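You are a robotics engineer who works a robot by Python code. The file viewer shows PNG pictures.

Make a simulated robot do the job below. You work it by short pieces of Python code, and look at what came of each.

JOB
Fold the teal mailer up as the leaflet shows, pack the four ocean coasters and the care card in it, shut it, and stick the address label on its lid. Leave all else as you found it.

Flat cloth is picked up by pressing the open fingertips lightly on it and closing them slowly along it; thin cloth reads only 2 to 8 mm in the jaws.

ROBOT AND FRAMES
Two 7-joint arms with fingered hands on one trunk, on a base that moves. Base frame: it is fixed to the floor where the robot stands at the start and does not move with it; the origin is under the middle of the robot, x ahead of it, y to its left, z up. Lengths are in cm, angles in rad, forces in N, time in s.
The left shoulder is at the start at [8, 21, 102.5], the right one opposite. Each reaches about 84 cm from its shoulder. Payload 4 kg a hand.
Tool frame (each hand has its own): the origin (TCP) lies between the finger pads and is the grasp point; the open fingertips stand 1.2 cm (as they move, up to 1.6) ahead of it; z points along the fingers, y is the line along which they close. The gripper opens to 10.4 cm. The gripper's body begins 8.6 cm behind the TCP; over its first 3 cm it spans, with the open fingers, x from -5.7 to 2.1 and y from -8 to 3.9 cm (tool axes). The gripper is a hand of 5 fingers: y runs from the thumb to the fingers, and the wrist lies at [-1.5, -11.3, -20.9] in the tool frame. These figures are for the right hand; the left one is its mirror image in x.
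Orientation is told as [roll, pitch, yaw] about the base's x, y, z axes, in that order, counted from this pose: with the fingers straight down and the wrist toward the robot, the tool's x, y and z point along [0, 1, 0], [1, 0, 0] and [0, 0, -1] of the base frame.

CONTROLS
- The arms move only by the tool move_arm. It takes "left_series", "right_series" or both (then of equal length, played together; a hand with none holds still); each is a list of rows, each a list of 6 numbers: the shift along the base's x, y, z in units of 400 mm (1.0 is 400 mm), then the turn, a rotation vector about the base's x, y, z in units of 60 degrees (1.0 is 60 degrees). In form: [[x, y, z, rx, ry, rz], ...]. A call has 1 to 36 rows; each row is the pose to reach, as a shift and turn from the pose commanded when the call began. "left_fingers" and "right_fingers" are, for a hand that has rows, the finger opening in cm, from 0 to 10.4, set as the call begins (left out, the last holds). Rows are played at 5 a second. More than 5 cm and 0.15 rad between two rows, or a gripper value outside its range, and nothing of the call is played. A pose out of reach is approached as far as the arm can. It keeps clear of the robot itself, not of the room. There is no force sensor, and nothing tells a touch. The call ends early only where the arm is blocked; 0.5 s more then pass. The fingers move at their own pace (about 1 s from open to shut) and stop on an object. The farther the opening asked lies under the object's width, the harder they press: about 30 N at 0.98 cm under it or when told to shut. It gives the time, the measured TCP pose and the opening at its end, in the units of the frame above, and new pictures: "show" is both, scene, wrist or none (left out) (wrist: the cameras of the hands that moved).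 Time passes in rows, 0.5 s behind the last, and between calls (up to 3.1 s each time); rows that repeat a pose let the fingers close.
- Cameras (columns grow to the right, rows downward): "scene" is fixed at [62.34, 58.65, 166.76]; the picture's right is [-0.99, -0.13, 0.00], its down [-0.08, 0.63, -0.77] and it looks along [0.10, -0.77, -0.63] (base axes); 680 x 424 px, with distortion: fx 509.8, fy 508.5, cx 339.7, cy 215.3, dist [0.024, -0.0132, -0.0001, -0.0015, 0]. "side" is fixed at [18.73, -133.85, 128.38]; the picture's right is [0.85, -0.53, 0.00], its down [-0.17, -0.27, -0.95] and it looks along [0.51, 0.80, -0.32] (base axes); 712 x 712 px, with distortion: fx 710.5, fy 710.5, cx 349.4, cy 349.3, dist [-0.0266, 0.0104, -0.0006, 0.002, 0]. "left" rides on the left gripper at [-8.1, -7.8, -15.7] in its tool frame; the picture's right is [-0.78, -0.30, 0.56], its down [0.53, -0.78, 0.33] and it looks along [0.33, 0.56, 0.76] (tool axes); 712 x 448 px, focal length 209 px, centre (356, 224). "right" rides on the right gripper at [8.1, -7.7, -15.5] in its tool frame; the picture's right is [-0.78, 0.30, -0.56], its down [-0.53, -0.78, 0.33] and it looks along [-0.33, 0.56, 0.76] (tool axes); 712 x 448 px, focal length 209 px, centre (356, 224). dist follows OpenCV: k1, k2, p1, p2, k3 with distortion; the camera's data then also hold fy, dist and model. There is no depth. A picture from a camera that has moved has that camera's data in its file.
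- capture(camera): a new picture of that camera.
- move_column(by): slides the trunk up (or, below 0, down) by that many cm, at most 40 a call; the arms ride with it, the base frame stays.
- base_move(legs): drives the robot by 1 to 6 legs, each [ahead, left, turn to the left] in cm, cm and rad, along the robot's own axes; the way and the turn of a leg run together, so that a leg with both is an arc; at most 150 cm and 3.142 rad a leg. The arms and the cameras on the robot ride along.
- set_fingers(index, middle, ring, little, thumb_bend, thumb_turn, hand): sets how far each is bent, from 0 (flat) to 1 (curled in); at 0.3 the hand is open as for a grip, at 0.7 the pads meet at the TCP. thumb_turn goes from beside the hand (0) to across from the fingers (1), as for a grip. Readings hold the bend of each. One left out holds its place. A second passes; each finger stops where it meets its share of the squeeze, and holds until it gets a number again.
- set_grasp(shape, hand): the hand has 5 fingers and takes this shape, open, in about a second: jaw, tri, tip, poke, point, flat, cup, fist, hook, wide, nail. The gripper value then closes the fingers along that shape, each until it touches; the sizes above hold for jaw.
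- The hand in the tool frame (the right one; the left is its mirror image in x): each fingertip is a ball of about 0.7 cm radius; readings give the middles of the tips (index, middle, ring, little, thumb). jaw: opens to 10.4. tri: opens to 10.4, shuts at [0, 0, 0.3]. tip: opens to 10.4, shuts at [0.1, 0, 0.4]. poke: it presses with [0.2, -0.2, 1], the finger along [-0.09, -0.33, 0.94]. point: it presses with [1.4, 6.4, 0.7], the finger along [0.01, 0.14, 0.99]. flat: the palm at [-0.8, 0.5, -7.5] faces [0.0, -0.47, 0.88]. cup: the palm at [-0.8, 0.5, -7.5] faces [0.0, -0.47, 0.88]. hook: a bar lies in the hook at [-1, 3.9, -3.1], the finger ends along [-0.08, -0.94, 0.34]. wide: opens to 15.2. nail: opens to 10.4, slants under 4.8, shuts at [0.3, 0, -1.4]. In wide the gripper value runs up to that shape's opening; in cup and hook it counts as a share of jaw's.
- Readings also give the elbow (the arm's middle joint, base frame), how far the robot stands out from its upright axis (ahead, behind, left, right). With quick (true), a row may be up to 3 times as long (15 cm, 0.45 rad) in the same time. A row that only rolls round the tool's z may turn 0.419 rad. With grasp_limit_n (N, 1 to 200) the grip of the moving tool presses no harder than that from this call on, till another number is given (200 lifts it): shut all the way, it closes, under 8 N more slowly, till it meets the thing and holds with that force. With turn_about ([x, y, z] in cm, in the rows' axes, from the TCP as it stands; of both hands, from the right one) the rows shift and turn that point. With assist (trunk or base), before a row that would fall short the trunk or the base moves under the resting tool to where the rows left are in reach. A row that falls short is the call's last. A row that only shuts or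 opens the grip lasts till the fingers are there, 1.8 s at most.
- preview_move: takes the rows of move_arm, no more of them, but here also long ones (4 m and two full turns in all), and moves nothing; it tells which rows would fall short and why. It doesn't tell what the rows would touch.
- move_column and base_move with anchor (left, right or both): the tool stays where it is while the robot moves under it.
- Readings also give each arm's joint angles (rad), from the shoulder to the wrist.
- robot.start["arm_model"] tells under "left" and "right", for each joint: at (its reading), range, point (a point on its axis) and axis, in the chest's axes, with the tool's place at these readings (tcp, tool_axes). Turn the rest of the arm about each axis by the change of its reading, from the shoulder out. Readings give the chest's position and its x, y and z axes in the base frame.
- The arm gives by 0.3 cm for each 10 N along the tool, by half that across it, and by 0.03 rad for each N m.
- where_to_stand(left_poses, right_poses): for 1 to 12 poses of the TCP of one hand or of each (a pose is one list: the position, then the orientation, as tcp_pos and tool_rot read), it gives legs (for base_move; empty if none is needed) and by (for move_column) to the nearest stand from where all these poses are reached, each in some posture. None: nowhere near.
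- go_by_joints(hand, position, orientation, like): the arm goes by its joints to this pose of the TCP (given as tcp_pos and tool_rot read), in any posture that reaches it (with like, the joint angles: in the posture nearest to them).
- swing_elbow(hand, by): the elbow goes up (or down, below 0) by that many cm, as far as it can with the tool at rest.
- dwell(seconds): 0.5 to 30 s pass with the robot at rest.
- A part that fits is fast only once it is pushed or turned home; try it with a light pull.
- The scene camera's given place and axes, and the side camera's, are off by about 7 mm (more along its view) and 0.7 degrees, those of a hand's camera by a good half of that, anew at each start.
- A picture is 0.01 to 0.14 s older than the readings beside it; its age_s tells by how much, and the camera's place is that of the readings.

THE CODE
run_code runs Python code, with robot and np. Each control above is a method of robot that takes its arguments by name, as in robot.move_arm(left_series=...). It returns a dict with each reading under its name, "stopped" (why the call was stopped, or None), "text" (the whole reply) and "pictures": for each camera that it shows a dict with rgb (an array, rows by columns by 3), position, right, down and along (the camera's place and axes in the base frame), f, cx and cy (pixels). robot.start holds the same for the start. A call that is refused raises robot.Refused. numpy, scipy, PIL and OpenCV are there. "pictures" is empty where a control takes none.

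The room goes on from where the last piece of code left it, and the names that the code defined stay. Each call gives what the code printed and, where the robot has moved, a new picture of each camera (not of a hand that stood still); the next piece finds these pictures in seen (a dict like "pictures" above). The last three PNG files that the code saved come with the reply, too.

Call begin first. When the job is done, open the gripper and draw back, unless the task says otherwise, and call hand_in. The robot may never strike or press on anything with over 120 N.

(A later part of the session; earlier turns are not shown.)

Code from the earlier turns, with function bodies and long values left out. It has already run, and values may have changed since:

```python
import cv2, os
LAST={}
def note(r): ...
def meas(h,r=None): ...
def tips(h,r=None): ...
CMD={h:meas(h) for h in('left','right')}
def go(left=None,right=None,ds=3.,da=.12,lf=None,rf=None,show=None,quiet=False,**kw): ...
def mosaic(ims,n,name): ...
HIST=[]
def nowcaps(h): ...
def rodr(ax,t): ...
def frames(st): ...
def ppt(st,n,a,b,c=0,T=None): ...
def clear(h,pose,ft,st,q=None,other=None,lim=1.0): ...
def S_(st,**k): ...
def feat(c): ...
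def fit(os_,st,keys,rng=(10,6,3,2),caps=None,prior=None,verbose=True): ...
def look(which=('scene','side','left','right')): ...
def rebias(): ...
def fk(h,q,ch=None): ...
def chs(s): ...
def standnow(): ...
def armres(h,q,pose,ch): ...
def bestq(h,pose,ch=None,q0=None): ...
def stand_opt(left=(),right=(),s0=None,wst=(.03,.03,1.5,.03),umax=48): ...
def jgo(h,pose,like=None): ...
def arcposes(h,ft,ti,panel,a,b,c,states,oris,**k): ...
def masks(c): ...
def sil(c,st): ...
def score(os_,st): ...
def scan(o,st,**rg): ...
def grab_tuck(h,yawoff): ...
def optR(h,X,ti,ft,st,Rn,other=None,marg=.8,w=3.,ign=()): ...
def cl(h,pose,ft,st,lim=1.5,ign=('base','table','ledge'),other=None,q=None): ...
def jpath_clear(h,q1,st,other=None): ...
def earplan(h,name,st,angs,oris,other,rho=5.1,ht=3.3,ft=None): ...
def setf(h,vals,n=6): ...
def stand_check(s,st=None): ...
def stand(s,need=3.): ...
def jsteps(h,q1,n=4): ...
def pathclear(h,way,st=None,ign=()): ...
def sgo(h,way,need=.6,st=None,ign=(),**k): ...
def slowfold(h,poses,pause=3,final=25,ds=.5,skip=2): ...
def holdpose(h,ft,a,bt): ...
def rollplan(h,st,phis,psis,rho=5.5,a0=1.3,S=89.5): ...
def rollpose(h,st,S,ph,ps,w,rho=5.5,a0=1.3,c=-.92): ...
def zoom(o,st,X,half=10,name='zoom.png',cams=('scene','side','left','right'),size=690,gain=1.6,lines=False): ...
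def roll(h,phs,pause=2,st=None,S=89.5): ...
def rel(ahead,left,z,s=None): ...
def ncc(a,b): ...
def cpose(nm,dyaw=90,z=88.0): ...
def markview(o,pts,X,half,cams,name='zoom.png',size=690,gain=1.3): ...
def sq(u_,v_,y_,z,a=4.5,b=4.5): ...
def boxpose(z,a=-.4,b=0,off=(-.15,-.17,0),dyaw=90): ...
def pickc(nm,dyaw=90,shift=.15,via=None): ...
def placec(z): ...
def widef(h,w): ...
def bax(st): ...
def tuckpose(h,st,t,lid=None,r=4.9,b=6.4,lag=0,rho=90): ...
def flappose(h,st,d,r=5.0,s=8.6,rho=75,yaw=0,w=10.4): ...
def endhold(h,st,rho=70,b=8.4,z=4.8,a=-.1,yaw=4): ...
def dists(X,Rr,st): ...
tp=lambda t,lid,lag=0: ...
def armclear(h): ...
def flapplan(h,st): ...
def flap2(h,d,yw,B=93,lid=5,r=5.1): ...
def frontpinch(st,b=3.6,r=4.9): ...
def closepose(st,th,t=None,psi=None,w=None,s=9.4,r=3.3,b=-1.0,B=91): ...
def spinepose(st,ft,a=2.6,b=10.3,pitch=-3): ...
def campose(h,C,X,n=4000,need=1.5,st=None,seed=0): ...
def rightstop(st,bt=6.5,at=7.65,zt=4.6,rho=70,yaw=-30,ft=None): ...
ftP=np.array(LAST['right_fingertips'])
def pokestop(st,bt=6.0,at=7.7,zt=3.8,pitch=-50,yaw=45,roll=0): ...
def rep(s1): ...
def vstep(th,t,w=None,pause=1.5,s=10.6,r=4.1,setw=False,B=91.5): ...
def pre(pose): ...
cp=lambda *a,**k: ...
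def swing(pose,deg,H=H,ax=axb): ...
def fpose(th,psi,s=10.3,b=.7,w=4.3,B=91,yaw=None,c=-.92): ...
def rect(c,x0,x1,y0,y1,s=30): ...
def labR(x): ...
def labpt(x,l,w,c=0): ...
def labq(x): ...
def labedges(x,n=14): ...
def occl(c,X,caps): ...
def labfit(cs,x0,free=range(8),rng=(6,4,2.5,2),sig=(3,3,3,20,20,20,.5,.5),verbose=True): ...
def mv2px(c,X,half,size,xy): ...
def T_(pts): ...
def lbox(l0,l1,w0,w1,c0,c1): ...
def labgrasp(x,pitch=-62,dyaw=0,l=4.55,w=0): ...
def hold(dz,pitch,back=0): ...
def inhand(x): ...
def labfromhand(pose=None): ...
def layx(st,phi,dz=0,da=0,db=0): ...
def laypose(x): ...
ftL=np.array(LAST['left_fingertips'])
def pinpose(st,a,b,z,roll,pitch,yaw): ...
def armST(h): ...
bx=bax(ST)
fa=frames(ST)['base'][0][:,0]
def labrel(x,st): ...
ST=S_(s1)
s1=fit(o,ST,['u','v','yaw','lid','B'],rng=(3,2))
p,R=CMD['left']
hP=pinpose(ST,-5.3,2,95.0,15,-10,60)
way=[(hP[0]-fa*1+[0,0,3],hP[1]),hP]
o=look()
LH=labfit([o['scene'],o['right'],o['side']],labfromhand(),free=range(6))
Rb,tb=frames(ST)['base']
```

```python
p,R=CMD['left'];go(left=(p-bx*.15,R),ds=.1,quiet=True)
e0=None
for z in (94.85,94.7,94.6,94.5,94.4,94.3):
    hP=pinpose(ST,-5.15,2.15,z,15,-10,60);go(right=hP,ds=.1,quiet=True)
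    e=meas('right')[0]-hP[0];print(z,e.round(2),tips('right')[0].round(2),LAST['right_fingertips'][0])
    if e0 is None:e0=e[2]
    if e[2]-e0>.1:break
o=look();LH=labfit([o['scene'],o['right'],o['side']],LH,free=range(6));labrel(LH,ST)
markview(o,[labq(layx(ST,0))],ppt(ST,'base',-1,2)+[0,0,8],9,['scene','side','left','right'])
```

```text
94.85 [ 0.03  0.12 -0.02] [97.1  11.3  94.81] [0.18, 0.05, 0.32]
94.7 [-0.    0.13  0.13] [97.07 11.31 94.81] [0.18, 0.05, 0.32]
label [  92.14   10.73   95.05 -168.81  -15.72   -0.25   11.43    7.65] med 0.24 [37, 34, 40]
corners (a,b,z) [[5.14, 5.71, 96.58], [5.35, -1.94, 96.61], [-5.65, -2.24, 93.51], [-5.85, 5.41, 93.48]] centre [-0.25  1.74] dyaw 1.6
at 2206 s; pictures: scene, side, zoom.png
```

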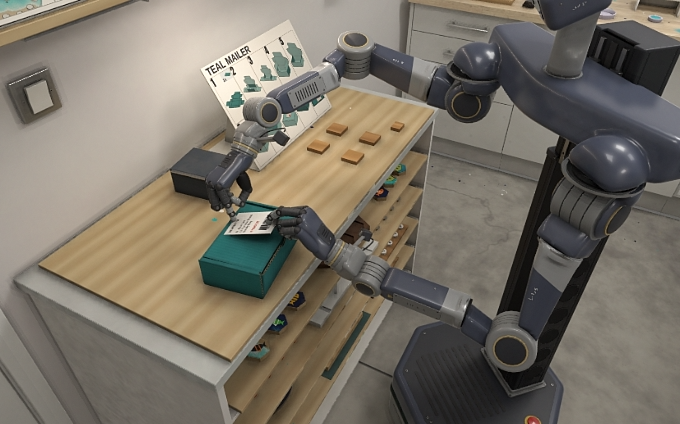

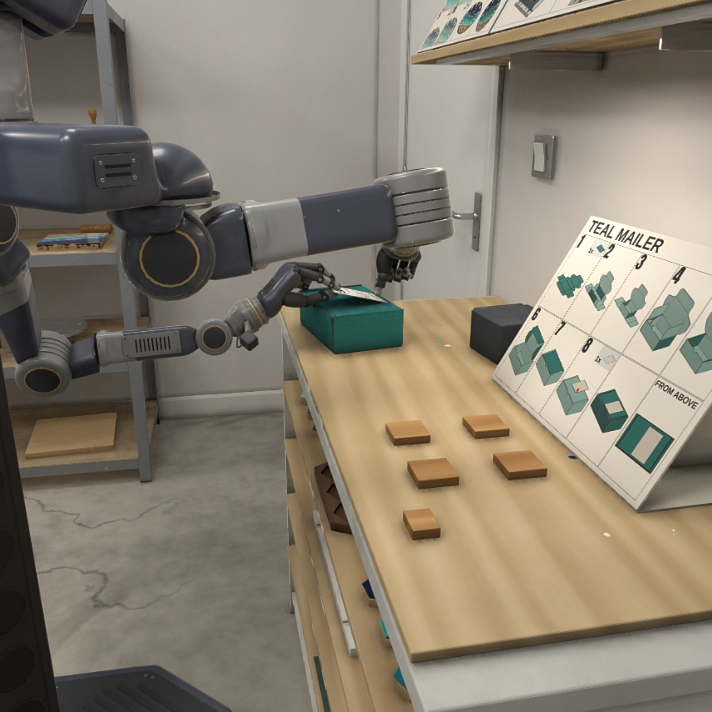

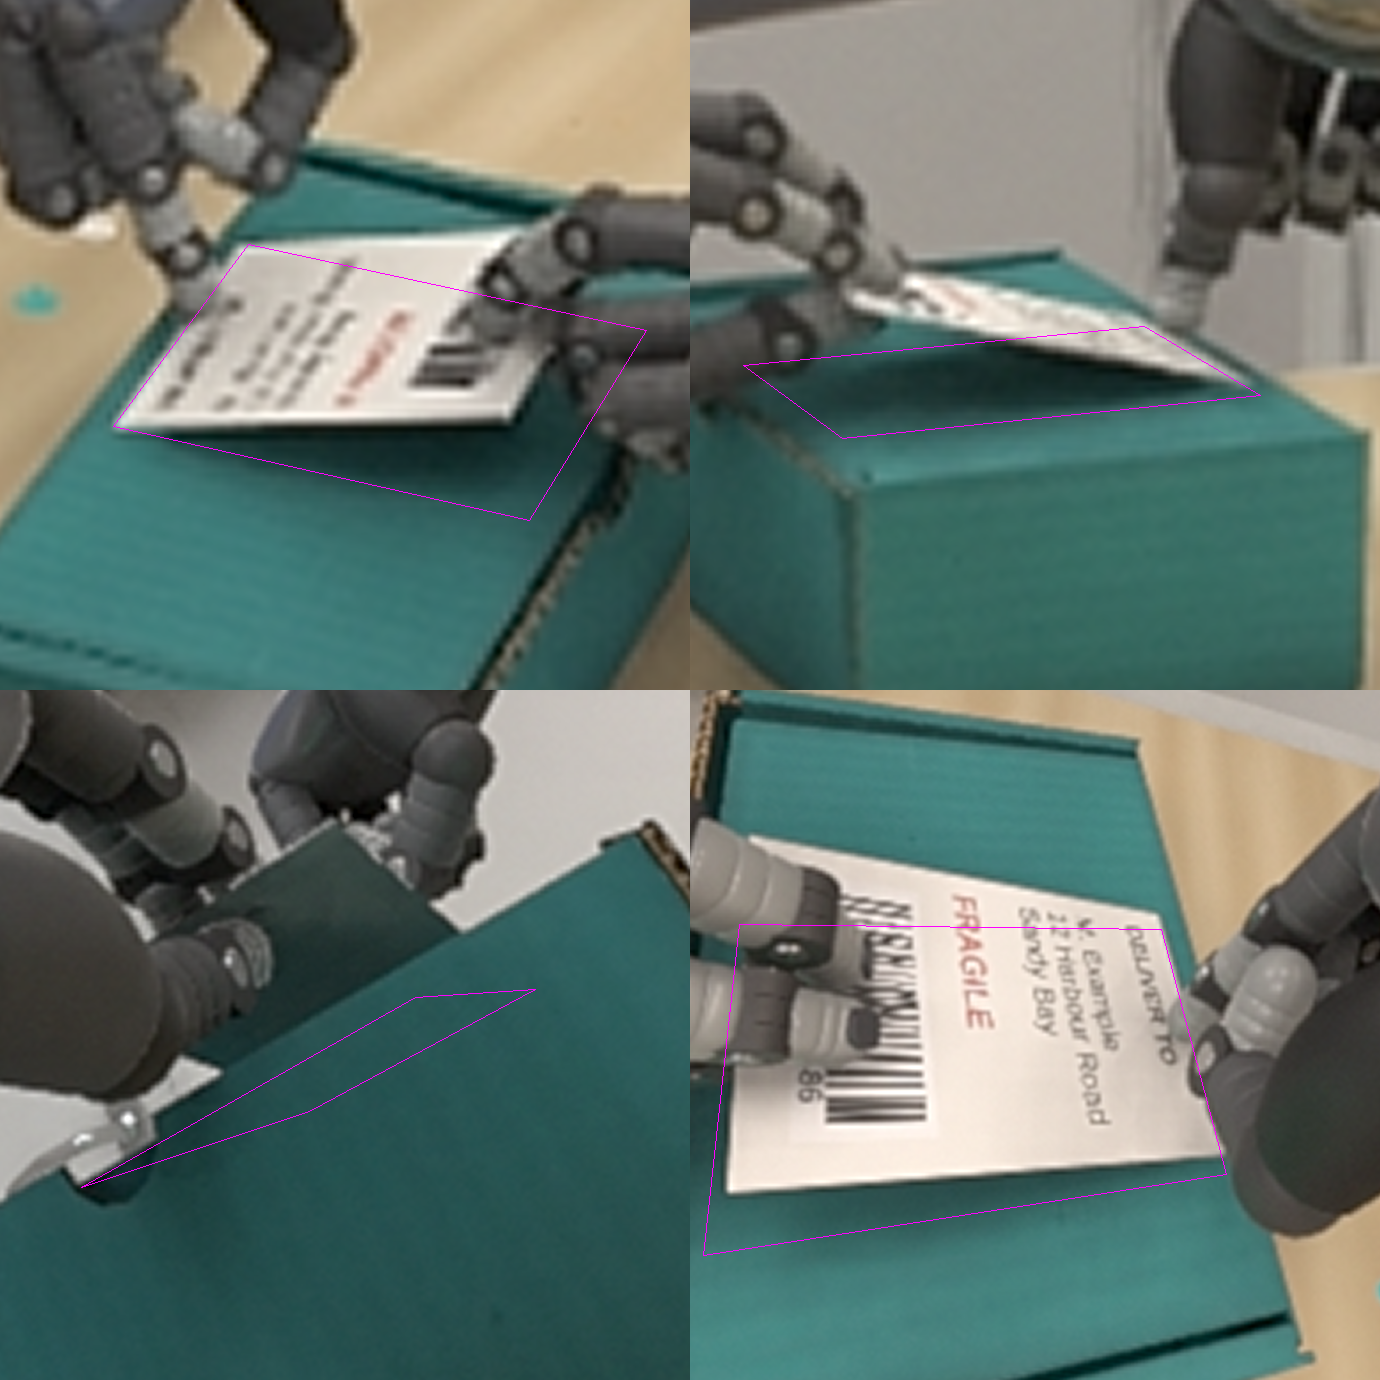

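```python
def adjust(x,db,dyaw,da=0):
    p,R=CMD['left'];c=np.array(x[:3]);Rz=rodr((0,0,1),np.radians(dyaw));go(left=(c+Rz@(p-c)+bx*db+fa*da,Rz@R),ds=.1,da=.01,quiet=True)
adjust(LH,.24,-1.5)
o=look(('scene','right','side'));LH=labfit([o['scene'],o['right'],o['side']],LH,free=range(6));labrel(LH,ST)
```

```text
label [  92.2    10.65   95.02 -169.22  -15.53   -0.34   11.43    7.65] med 0.23 [37, 34, 41]
corners (a,b,z) [[5.14, 5.76, 96.52], [5.29, -1.89, 96.57], [-5.73, -2.11, 93.51], [-5.87, 5.54, 93.46]] centre [-0.29  1.82] dyaw 1.2
at 2207 s; pictures: scene, side
```

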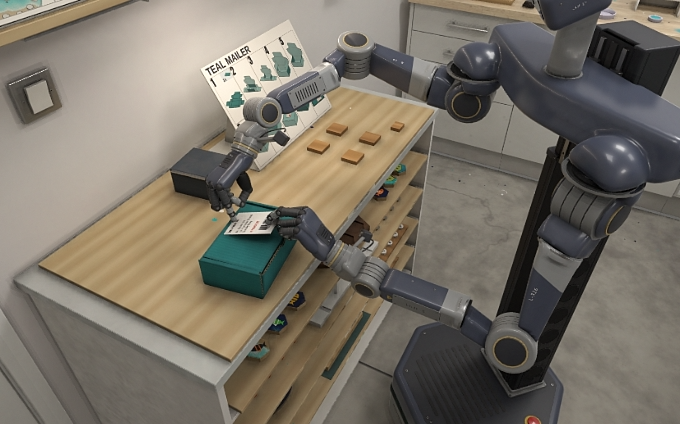

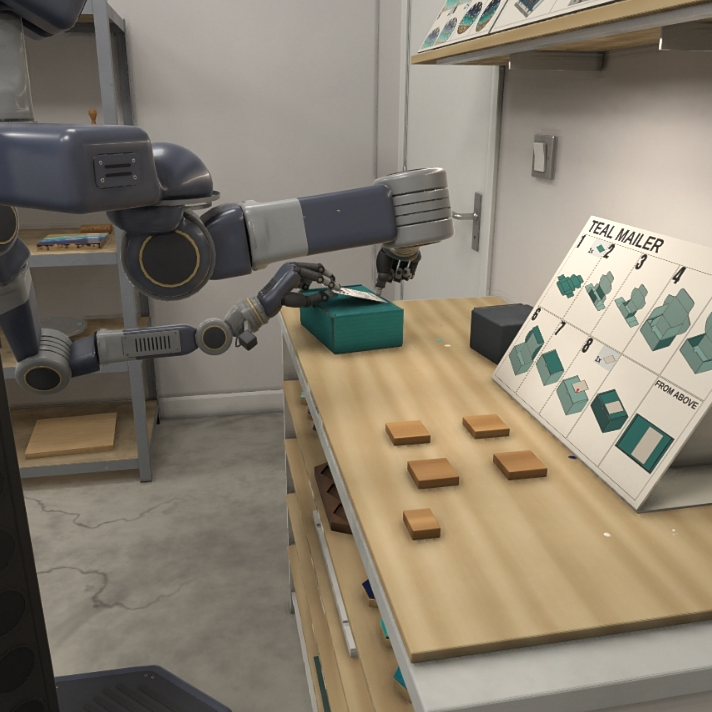

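```python
adjust(LH,.15,-1.5,.05)
o=look(('scene','right','side'));LH=labfit([o['scene'],o['right'],o['side']],LH,free=range(6));labrel(LH,ST)
for z in (94.5,94.3):
    hP=pinpose(ST,-5.15,2.15,z,15,-10,60);go(right=hP,ds=.1,quiet=True)
    e=meas('right')[0]-hP[0];print(z,e.round(2),tips('right')[0].round(2),LAST['right_fingertips'][0])
o=look();LH=labfit([o['scene'],o['right'],o['side']],LH,free=range(6));labrel(LH,ST)
markview(o,[labq(layx(ST,0))],ppt(ST,'base',-1,2)+[0,0,8],9,['scene','side','left','right'])
```

```text
label [  92.22   10.44   95.04 -171.08  -15.61   -0.37   11.43    7.65] med 0.23 [37, 33, 34]
corners (a,b,z) [[5.27, 5.79, 96.55], [5.16, -1.86, 96.6], [-5.84, -1.73, 93.52], [-5.74, 5.92, 93.47]] centre [-0.29  2.03] dyaw -0.7
94.5 [0.04 0.11 0.01] [97.11 11.3  94.49] [0.18, 0.05, 0.32]
94.3 [-0.11  0.12  0.09] [96.96 11.3  94.37] [0.18, 0.05, 0.32]
label [  92.12   10.25   95.04 -171.23  -15.39   -0.27   11.43    7.65] med 0.05 [37, 32, 31]
corners (a,b,z) [[5.41, 5.95, 96.54], [5.29, -1.7, 96.57], [-5.73, -1.54, 93.54], [-5.6, 6.11, 93.5]] centre [-0.16  2.2 ] dyaw -0.8
at 2210 s; pictures: scene, right, side, zoom.png
```

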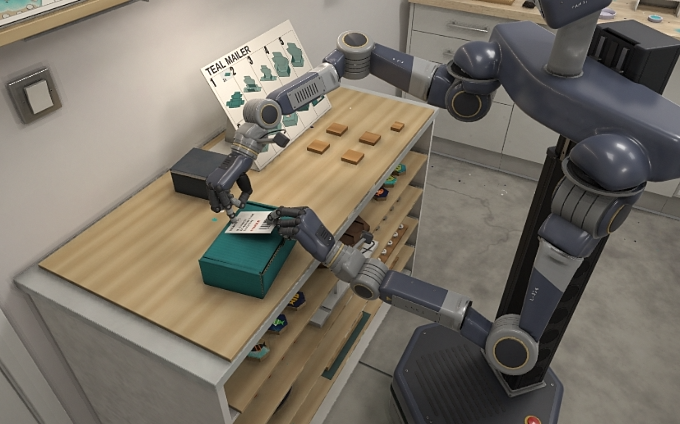

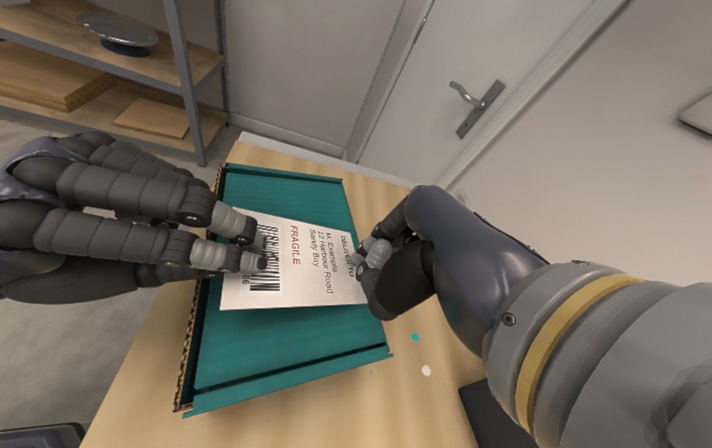

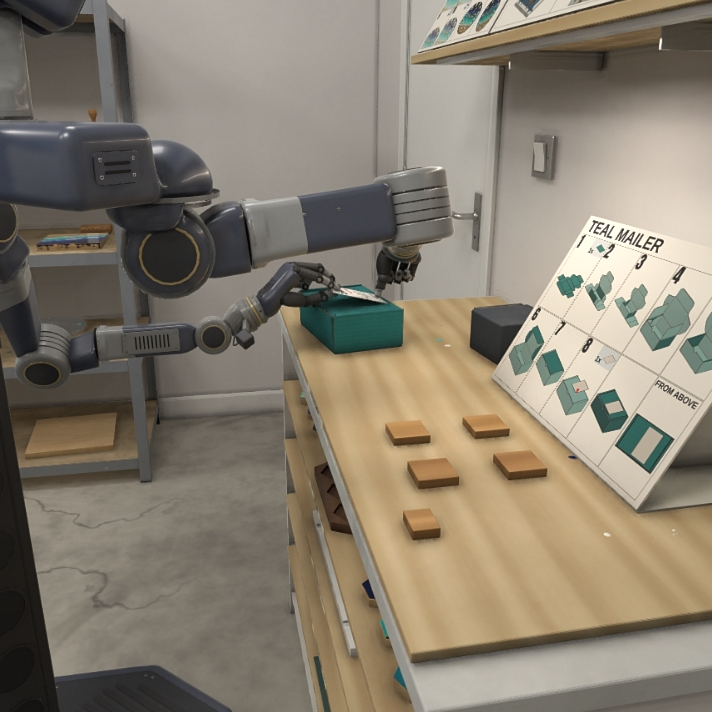

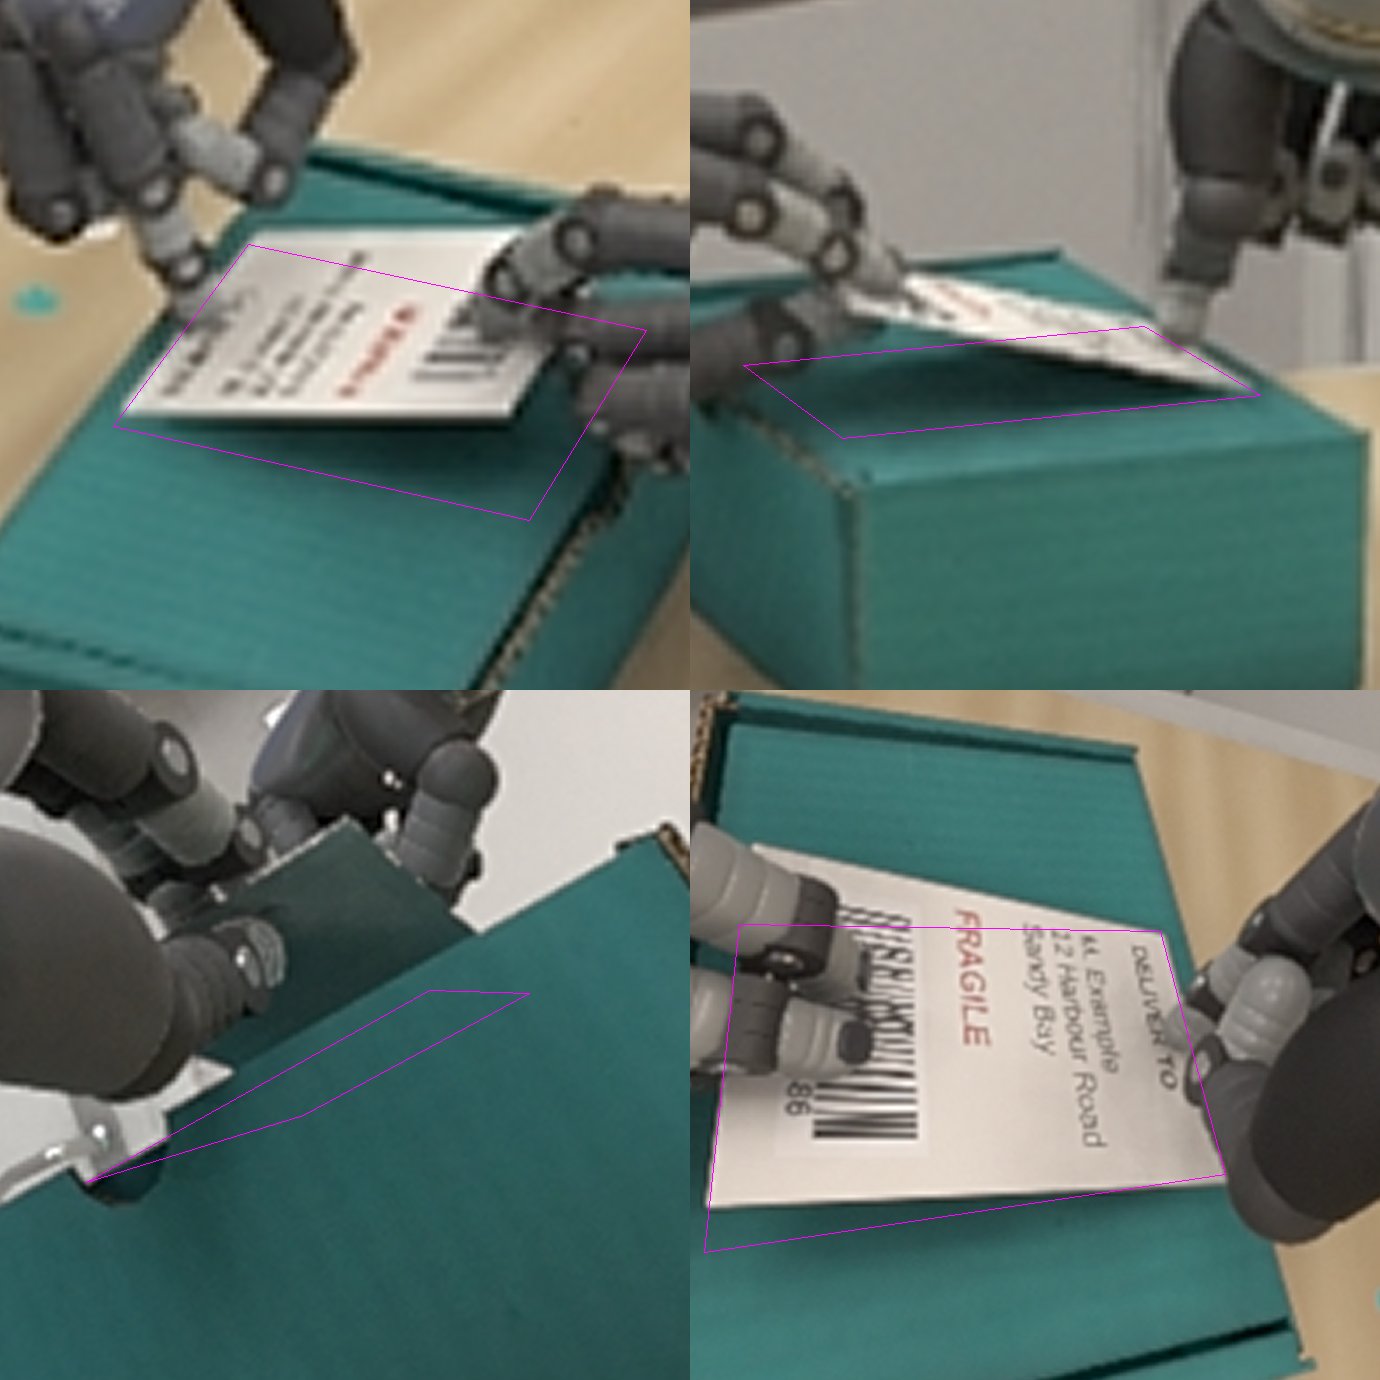

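```python
hP=pinpose(ST,-5.2,2.15,94.15,15,-10,60);go(right=hP,ds=.1,quiet=True);print((meas('right')[0]-hP[0]).round(2),tips('right')[0].round(2),LAST['right_fingertips'][0])
p,R=CMD['left'];go(left=(p+[0,0,.15],R),lf=1.0,quiet=True);note(robot.dwell(seconds=.5))
o=look(('scene','right','side'));LH=labfit([o['scene'],o['right'],o['side']],LH,free=range(6));labrel(LH,ST);print(LAST['left_gripper_width'])
markview(o,[labq(layx(ST,0))],ppt(ST,'base',0,2)+[0,0,8],9,['scene','side','right'])
```

```text
[-0.15  0.16  0.24] [96.97 11.35 94.37] [0.18, 0.05, 0.32]
label [  92.13   10.46   94.88 -171.06  -13.95   -0.9    11.43    7.65] med 0.25 [39, 30, 43]
corners (a,b,z) [[5.41, 5.76, 96.2], [5.29, -1.89, 96.32], [-5.8, -1.76, 93.56], [-5.68, 5.89, 93.45]] centre [-0.19  2.  ] dyaw -0.7
0.79
at 2212 s; pictures: scene, left, side, zoom.png
```

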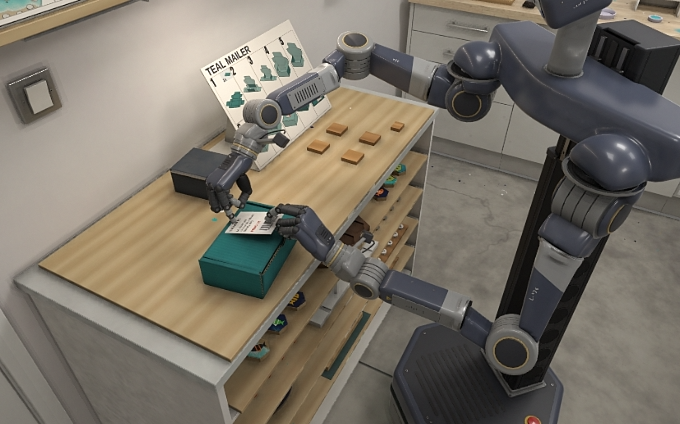

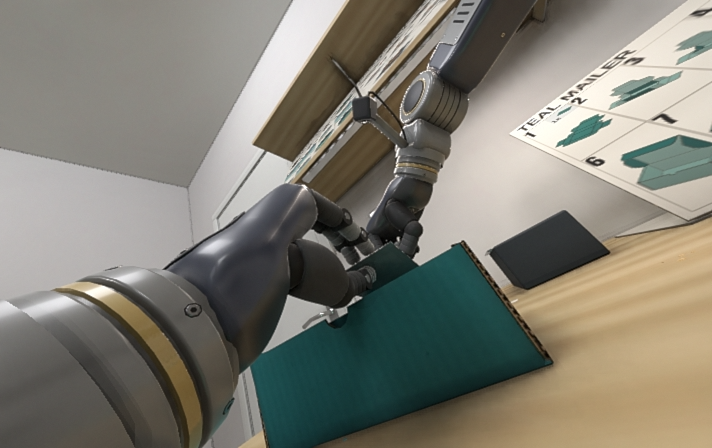

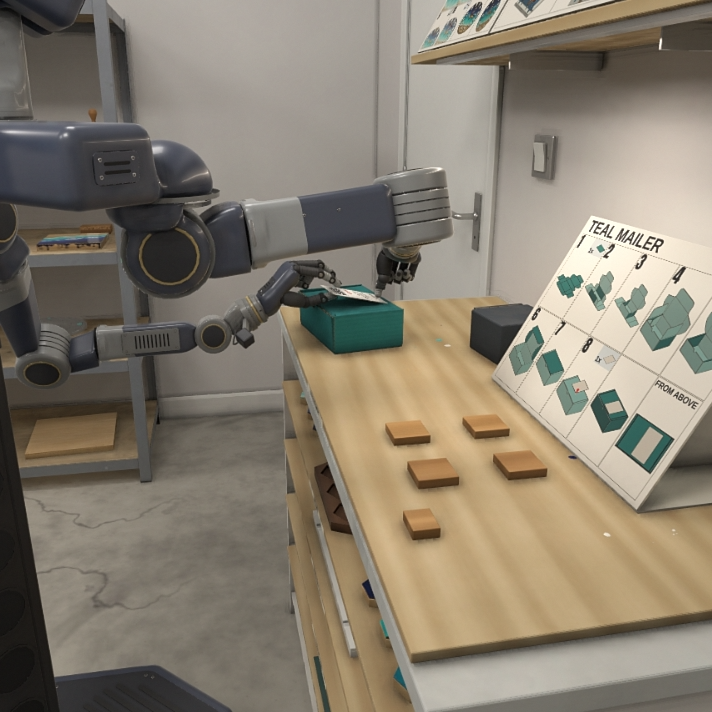

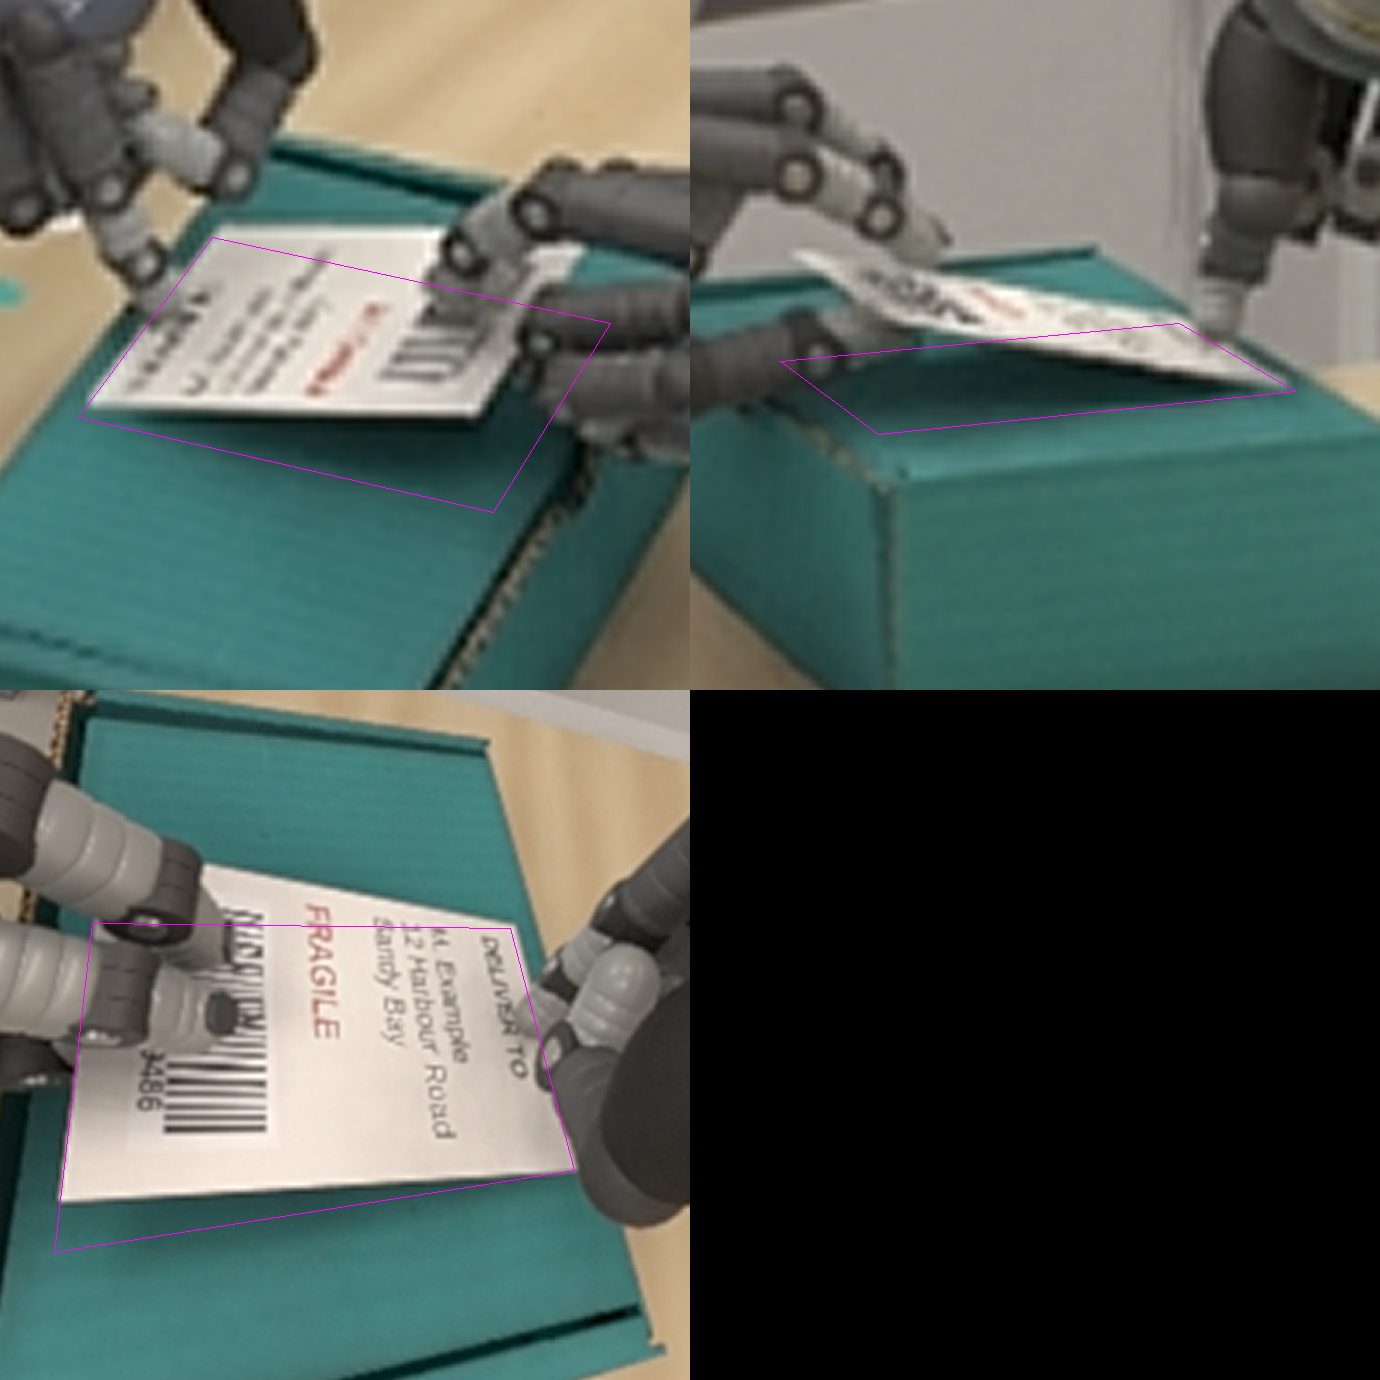

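```python
p,R=CMD['left'];go(left=(p+fa*.8,R),ds=.1,quiet=True)
o=look(('scene','right','side'));LH=labfit([o['scene'],o['right'],o['side']],LH,free=range(6));labrel(LH,ST)
Rb,tb=frames(ST)['base'];ca=((LH[:3]-tb)@Rb)[0]
if ca<.15:
    go(left=[(p+fa*1.6+[0,0,-.1],R),(p+fa*2.6+[0,0,-.4],R)],ds=.1,quiet=True);go(left=(p+fa*6+[0,0,.5],R),ds=.6,quiet=True)
    o=look();LH=labfit([o['scene'],o['right'],o['side']],layx(ST,0,.15),free=range(6));labrel(LH,ST)
print((meas('right')[0]-hP[0]).round(2),tips('right')[0].round(2))
markview(o,[labq(layx(ST,0))],ppt(ST,'base',0,2)+[0,0,8],10,['scene','side','right'])
```

```text
label [  91.48    9.79   94.91 -172.72  -14.59   -0.55   11.43    7.65] med 0.23 [38, 36, 45]
corners (a,b,z) [[6.25, 6.14, 96.31], [5.92, -1.5, 96.38], [-5.13, -1.05, 93.5], [-4.81, 6.59, 93.43]] centre [0.56 2.55] dyaw -2.3
[0.02 0.19 0.14] [96.73 10.8  94.41]
at 2214 s; pictures: scene, left, side, zoom.png
```

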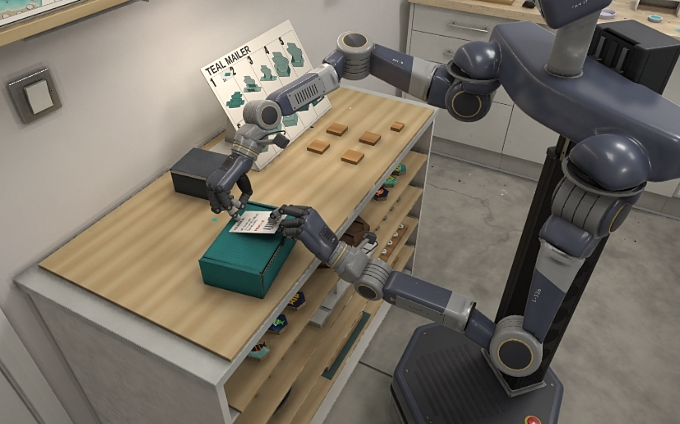

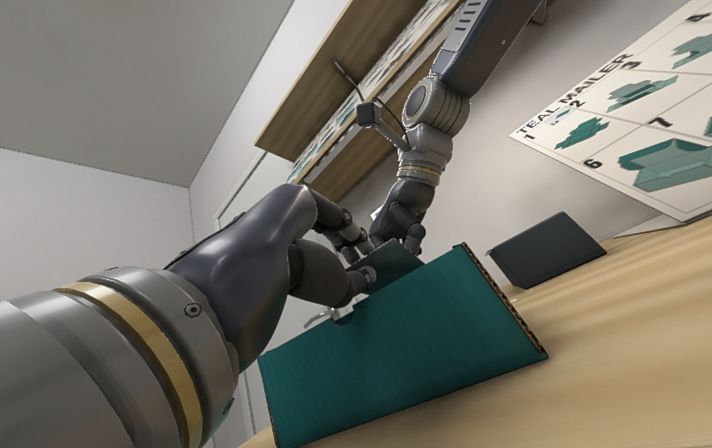

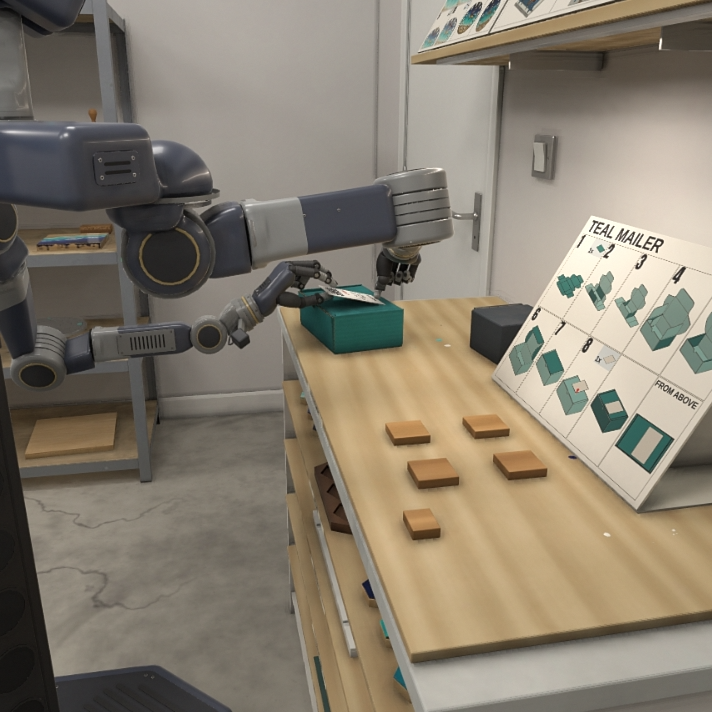

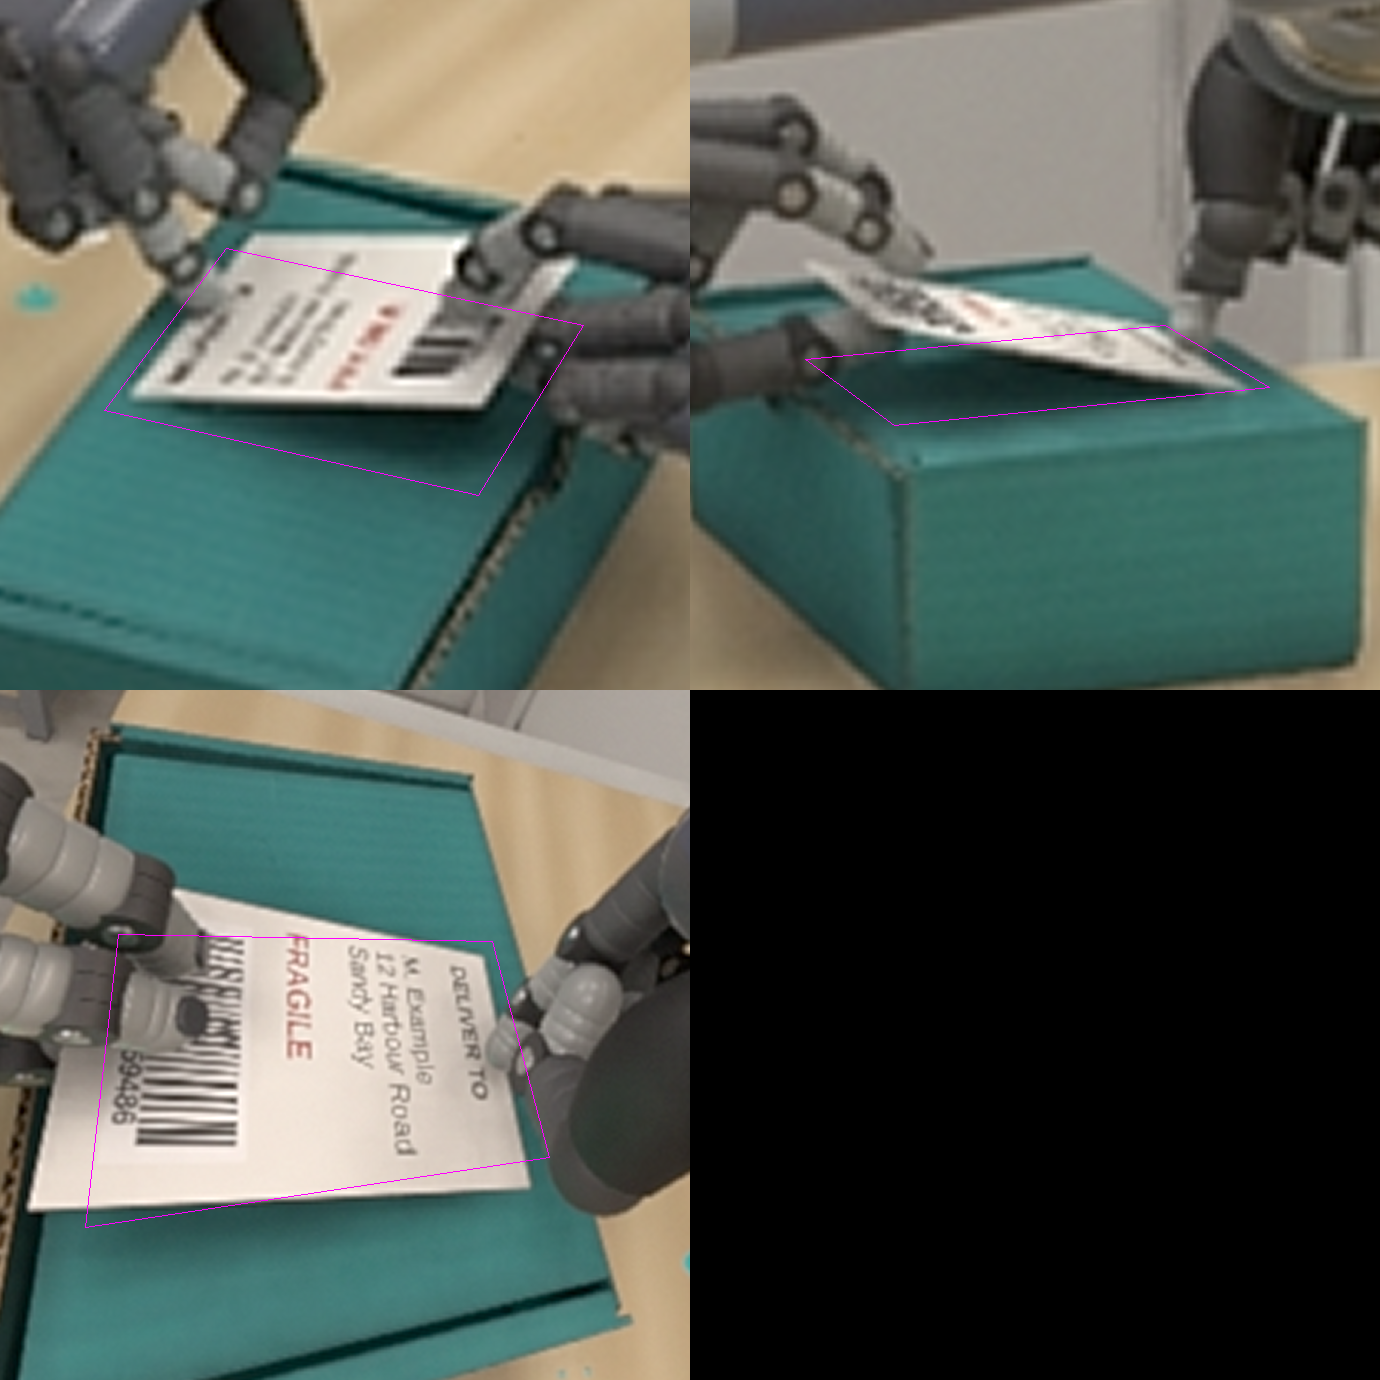

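```python
print(LAST['right_fingertips']);print(LAST['left_fingertips']);print(LAST['text'][:1800])
s1=fit(o,ST,['u','v','yaw','lid','B'],rng=(3,2))
print(((tips('left')[[0,1,4]]-LH[:3])@labR(LH)).round(2),((tips('right')[0]-LH[:3])@labR(LH)).round(2))
ims=[]
for oo_ in (HIST[-4],HIST[-3],HIST[-2],HIST[-1]):
    c=oo_['right'];ims.append(cv2.resize(np.asarray(c['rgb'])[200:330,300:430],None,fx=5,fy=5,interpolation=cv2.INTER_CUBIC))
mosaic(ims,2,'a.png')
```

```text
[[0.42, -0.6, 0.12], [-0.82, -0.39, -4.8], [-2.54, -0.76, -5.45], [-3.76, -0.77, -6.1], [0.6, -0.31, -4.1]]
[[-0.9, 0.94, 0.36], [0.86, 0.97, 0.38], [2.42, -0.4, -6.46], [3.66, -0.6, -7.13], [-0.02, -1.28, 0.33]]
time_s: 2213.9
left_tcp_pos: [84.68, -21.94, 96.67]
left_tool_rot: [0.137, -1.389, -0.383]
left_gripper_width: 0.79
left_shape: tri
left_bend: [0.67, 0.68, 1.0, 1.0, 0.66, 1.0]
left_fingertips: [[-0.9, 0.94, 0.36], [0.86, 0.97, 0.38], [2.42, -0.4, -6.46], [3.66, -0.6, -7.13], [-0.02, -1.28, 0.33]]
left_joint angles: [0.386, 0.494, -1.176, 1.407, 0.616, 0.44, -0.211]
left_elbow: [35.16, -4.03, 86.17]
right_tcp_pos: [95.02, -23.93, 94.52]
right_tool_rot: [0.262, -0.177, 0.857]
right_gripper_width: 0.01
right_shape: poke
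right_bend: [0.73, 0.93, 0.95, 0.96, 1.0, 1.0]
right_fingertips: [[0.42, -0.6, 0.12], [-0.82, -0.39, -4.8], [-2.54, -0.76, -5.45], [-3.76, -0.77, -6.1], [0.6, -0.31, -4.1]]
right_joint angles: [0.691, 1.681, -1.78, 1.152, 2.121, -0.62, -0.141]
right_elbow: [72.39, -63.31, 116.7]
left joints allow a turn about the tool's z of: [2.269, -5.411]
trunk travel left (down, up): [-50.4, 33.6]
robot x, y, heading: [28.16, -36.98, 0.417]
stands out: [71.1, 27.0, 35.1, 48.4]
chest position: [28.53, -37.34, 113.28]
chest axes: [[0.9135, 0.4068, -0.0028], [-0.4068, 0.9135, 0.0006], [0.0028, 0.0006, 1.0]]
u=91.6(0.0) v=12.4(0.0) yaw=-170.7(0.1) lid=88.4(0.3) B=91.0(0.2) | med 0.45 n 628
[[ 4.54  0.72  1.51]
 [ 4.51 -1.04  1.58]
 [ 4.4  -0.2  -0.69]] [-5.29 -0.34  0.86]
at 2214 s; pictures: a.png
```

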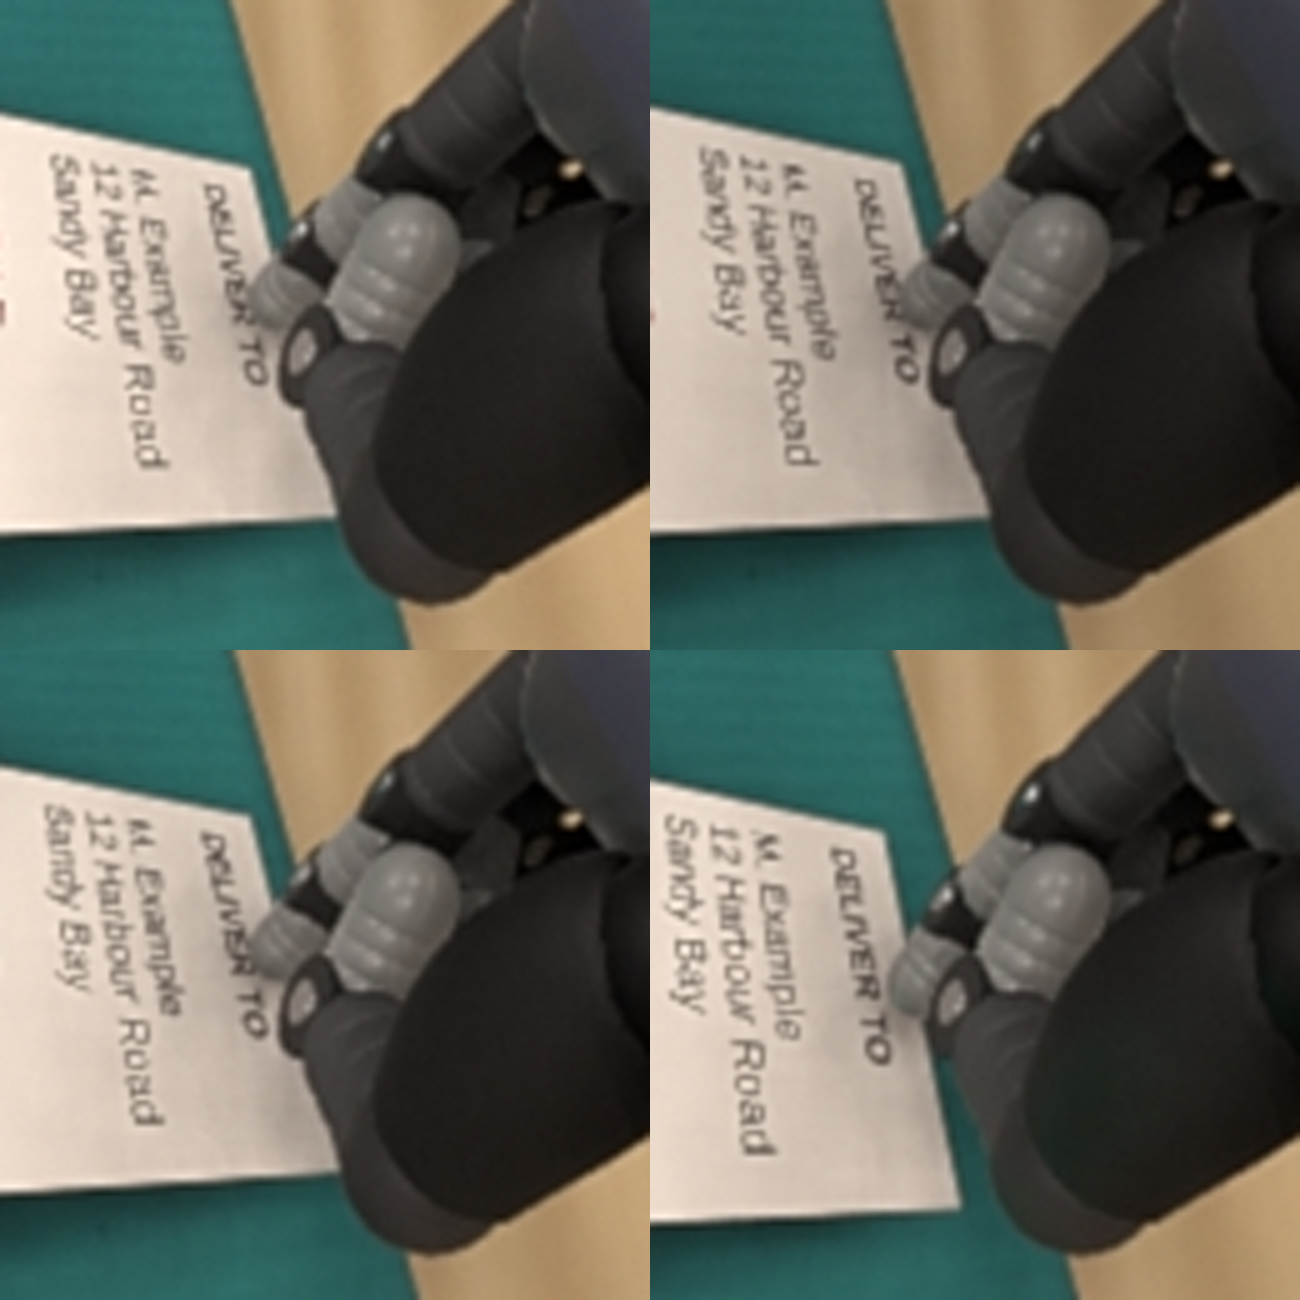

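```python
Lc=nowcaps('left')
for ro,pt,yw in ((0,-38,75),(10,-38,75),(10,-38,85),(20,-38,80),(0,-35,60),(15,-40,60),(25,-40,70)):
    h=pinpose(ST,-5.1,2,94.3,ro,pt,yw);q,c=bestq('right',h)
    print((ro,pt,yw),'%.1f'%c,q.round(2),[x for x in clear('right',h,ftP,ST,q,Lc,9) if x[2]=='other'][:1],[x for x in clear('right',h,ftP,ST,q,None,5) if x[1] not in('t0','m0')][:3])
```

```text
(0, -38, 75) 0.1 [ 0.8   0.95 -1.06  1.35  1.51 -0.66 -0.68] [(7.25, 't4', 'other')] [(0.94, 'p4', 'lid'), (0.95, 'p4', 'Ip'), (0.95, 'p4', 'Pp')]
(10, -38, 75) 0.0 [ 0.73  0.96 -0.93  1.19  1.72 -0.84 -0.84] [(7.9, 'm4', 'other')] [(0.88, 'p4', 'Ip'), (0.88, 'p4', 'Pp'), (0.93, 'p4', 'dp')]
(10, -38, 85) 0.1 [ 0.66  1.06 -0.92  0.98  1.95 -1.02 -1.07] [(8.33, 'm0', 'other')] [(0.87, 'p4', 'Ip'), (0.87, 'p4', 'Pp'), (0.96, 'p4', 'dp')]
(20, -38, 80) 0.1 [ 0.63  1.08 -0.92  0.86  2.05 -1.09 -1.05] [(8.59, 'm0', 'other')] [(0.71, 'p4', 'Ip'), (0.71, 'p4', 'Pp'), (0.81, 'p4', 'dp')]
(0, -35, 60) 0.1 [ 0.81  0.94 -1.16  1.53  0.82 -0.62  0.07] [(5.77, 'p4', 'other')] [(1.3, 'p4', 'lid'), (1.46, 'm4', 'lid'), (1.49, 'p4', 'dp')]
(15, -40, 60) 0.1 [ 0.85  0.94 -1.15  1.37  1.57 -0.54 -0.51] [(7.19, 'm4', 'other')] [(0.6, 'p4', 'lid'), (0.61, 'p4', 'dp'), (0.66, 'p4', 'Ip')]
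(25, -40, 70) 0.1 [ 0.69  0.99 -0.91  1.    1.99 -0.95 -0.95] [(8.49, 'm4', 'other')] [(0.33, 'p4', 'Ip'), (0.33, 'p4', 'Pp'), (0.43, 'p4', 'dp')]
at 2214 s; pictures: none, as the robot has not moved
```

```python
p,R=CMD['right'];go(right=(p+[0,0,.4],R),ds=.1,quiet=True);go(right=(p+[0,0,3]-fa*.5,R),ds=.5,quiet=True)
go(left=CMD['left'],lf=0,quiet=True,grasp_limit_n=6);note(robot.dwell(seconds=1.5))
PO=(5,-33,75)
h=pinpose(ST,-5.6,2,97.5,*PO);print(pathclear('right',[h],ST));sgo('right',[h],st=ST,ds=1,da=.08,quiet=False);print(armST('right'),LAST['right_fingertips'][0],LAST['left_fingertips'])
o=look();LH=labfit([o['scene'],o['right'],o['side']],LH,free=range(6));labrel(LH,ST)
markview(o,[labq(layx(ST,0)),labq(LH)],ppt(ST,'base',0,2)+[0,0,8],10,['scene','side','left','right'])
```

```text
(3.2, 't0', 'lid', '1/4')
right tcp [97.75 11.27 97.83] err [0.08 0.08 0.09] rot err 0.1 w 0.01 q [0.853, 1.403, -1.487, 1.274, 2.115, -0.515, -0.716]
[(7.68, 'fore', 'leaf'), (8.22, 'wrist', 'leaf')] [0.3, 0.09, 0.3] [[-0.79, 0.4, 0.45], [0.79, 0.42, 0.43], [2.65, -0.51, -6.5], [3.75, -0.62, -7.02], [-0.03, -0.81, 0.17]]
label [  91.58    9.79   95.26 -172.35  -15.9    -3.27   11.43    7.65] med 0.03 [39, 44, 0]
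corners (a,b,z) [[6.15, 6.2, 96.61], [5.76, -1.43, 97.03], [-5.22, -1.06, 93.9], [-4.84, 6.57, 93.48]] centre [0.46 2.57] dyaw -2.0
at 2221 s; pictures: scene, right, left, side, zoom.png
```

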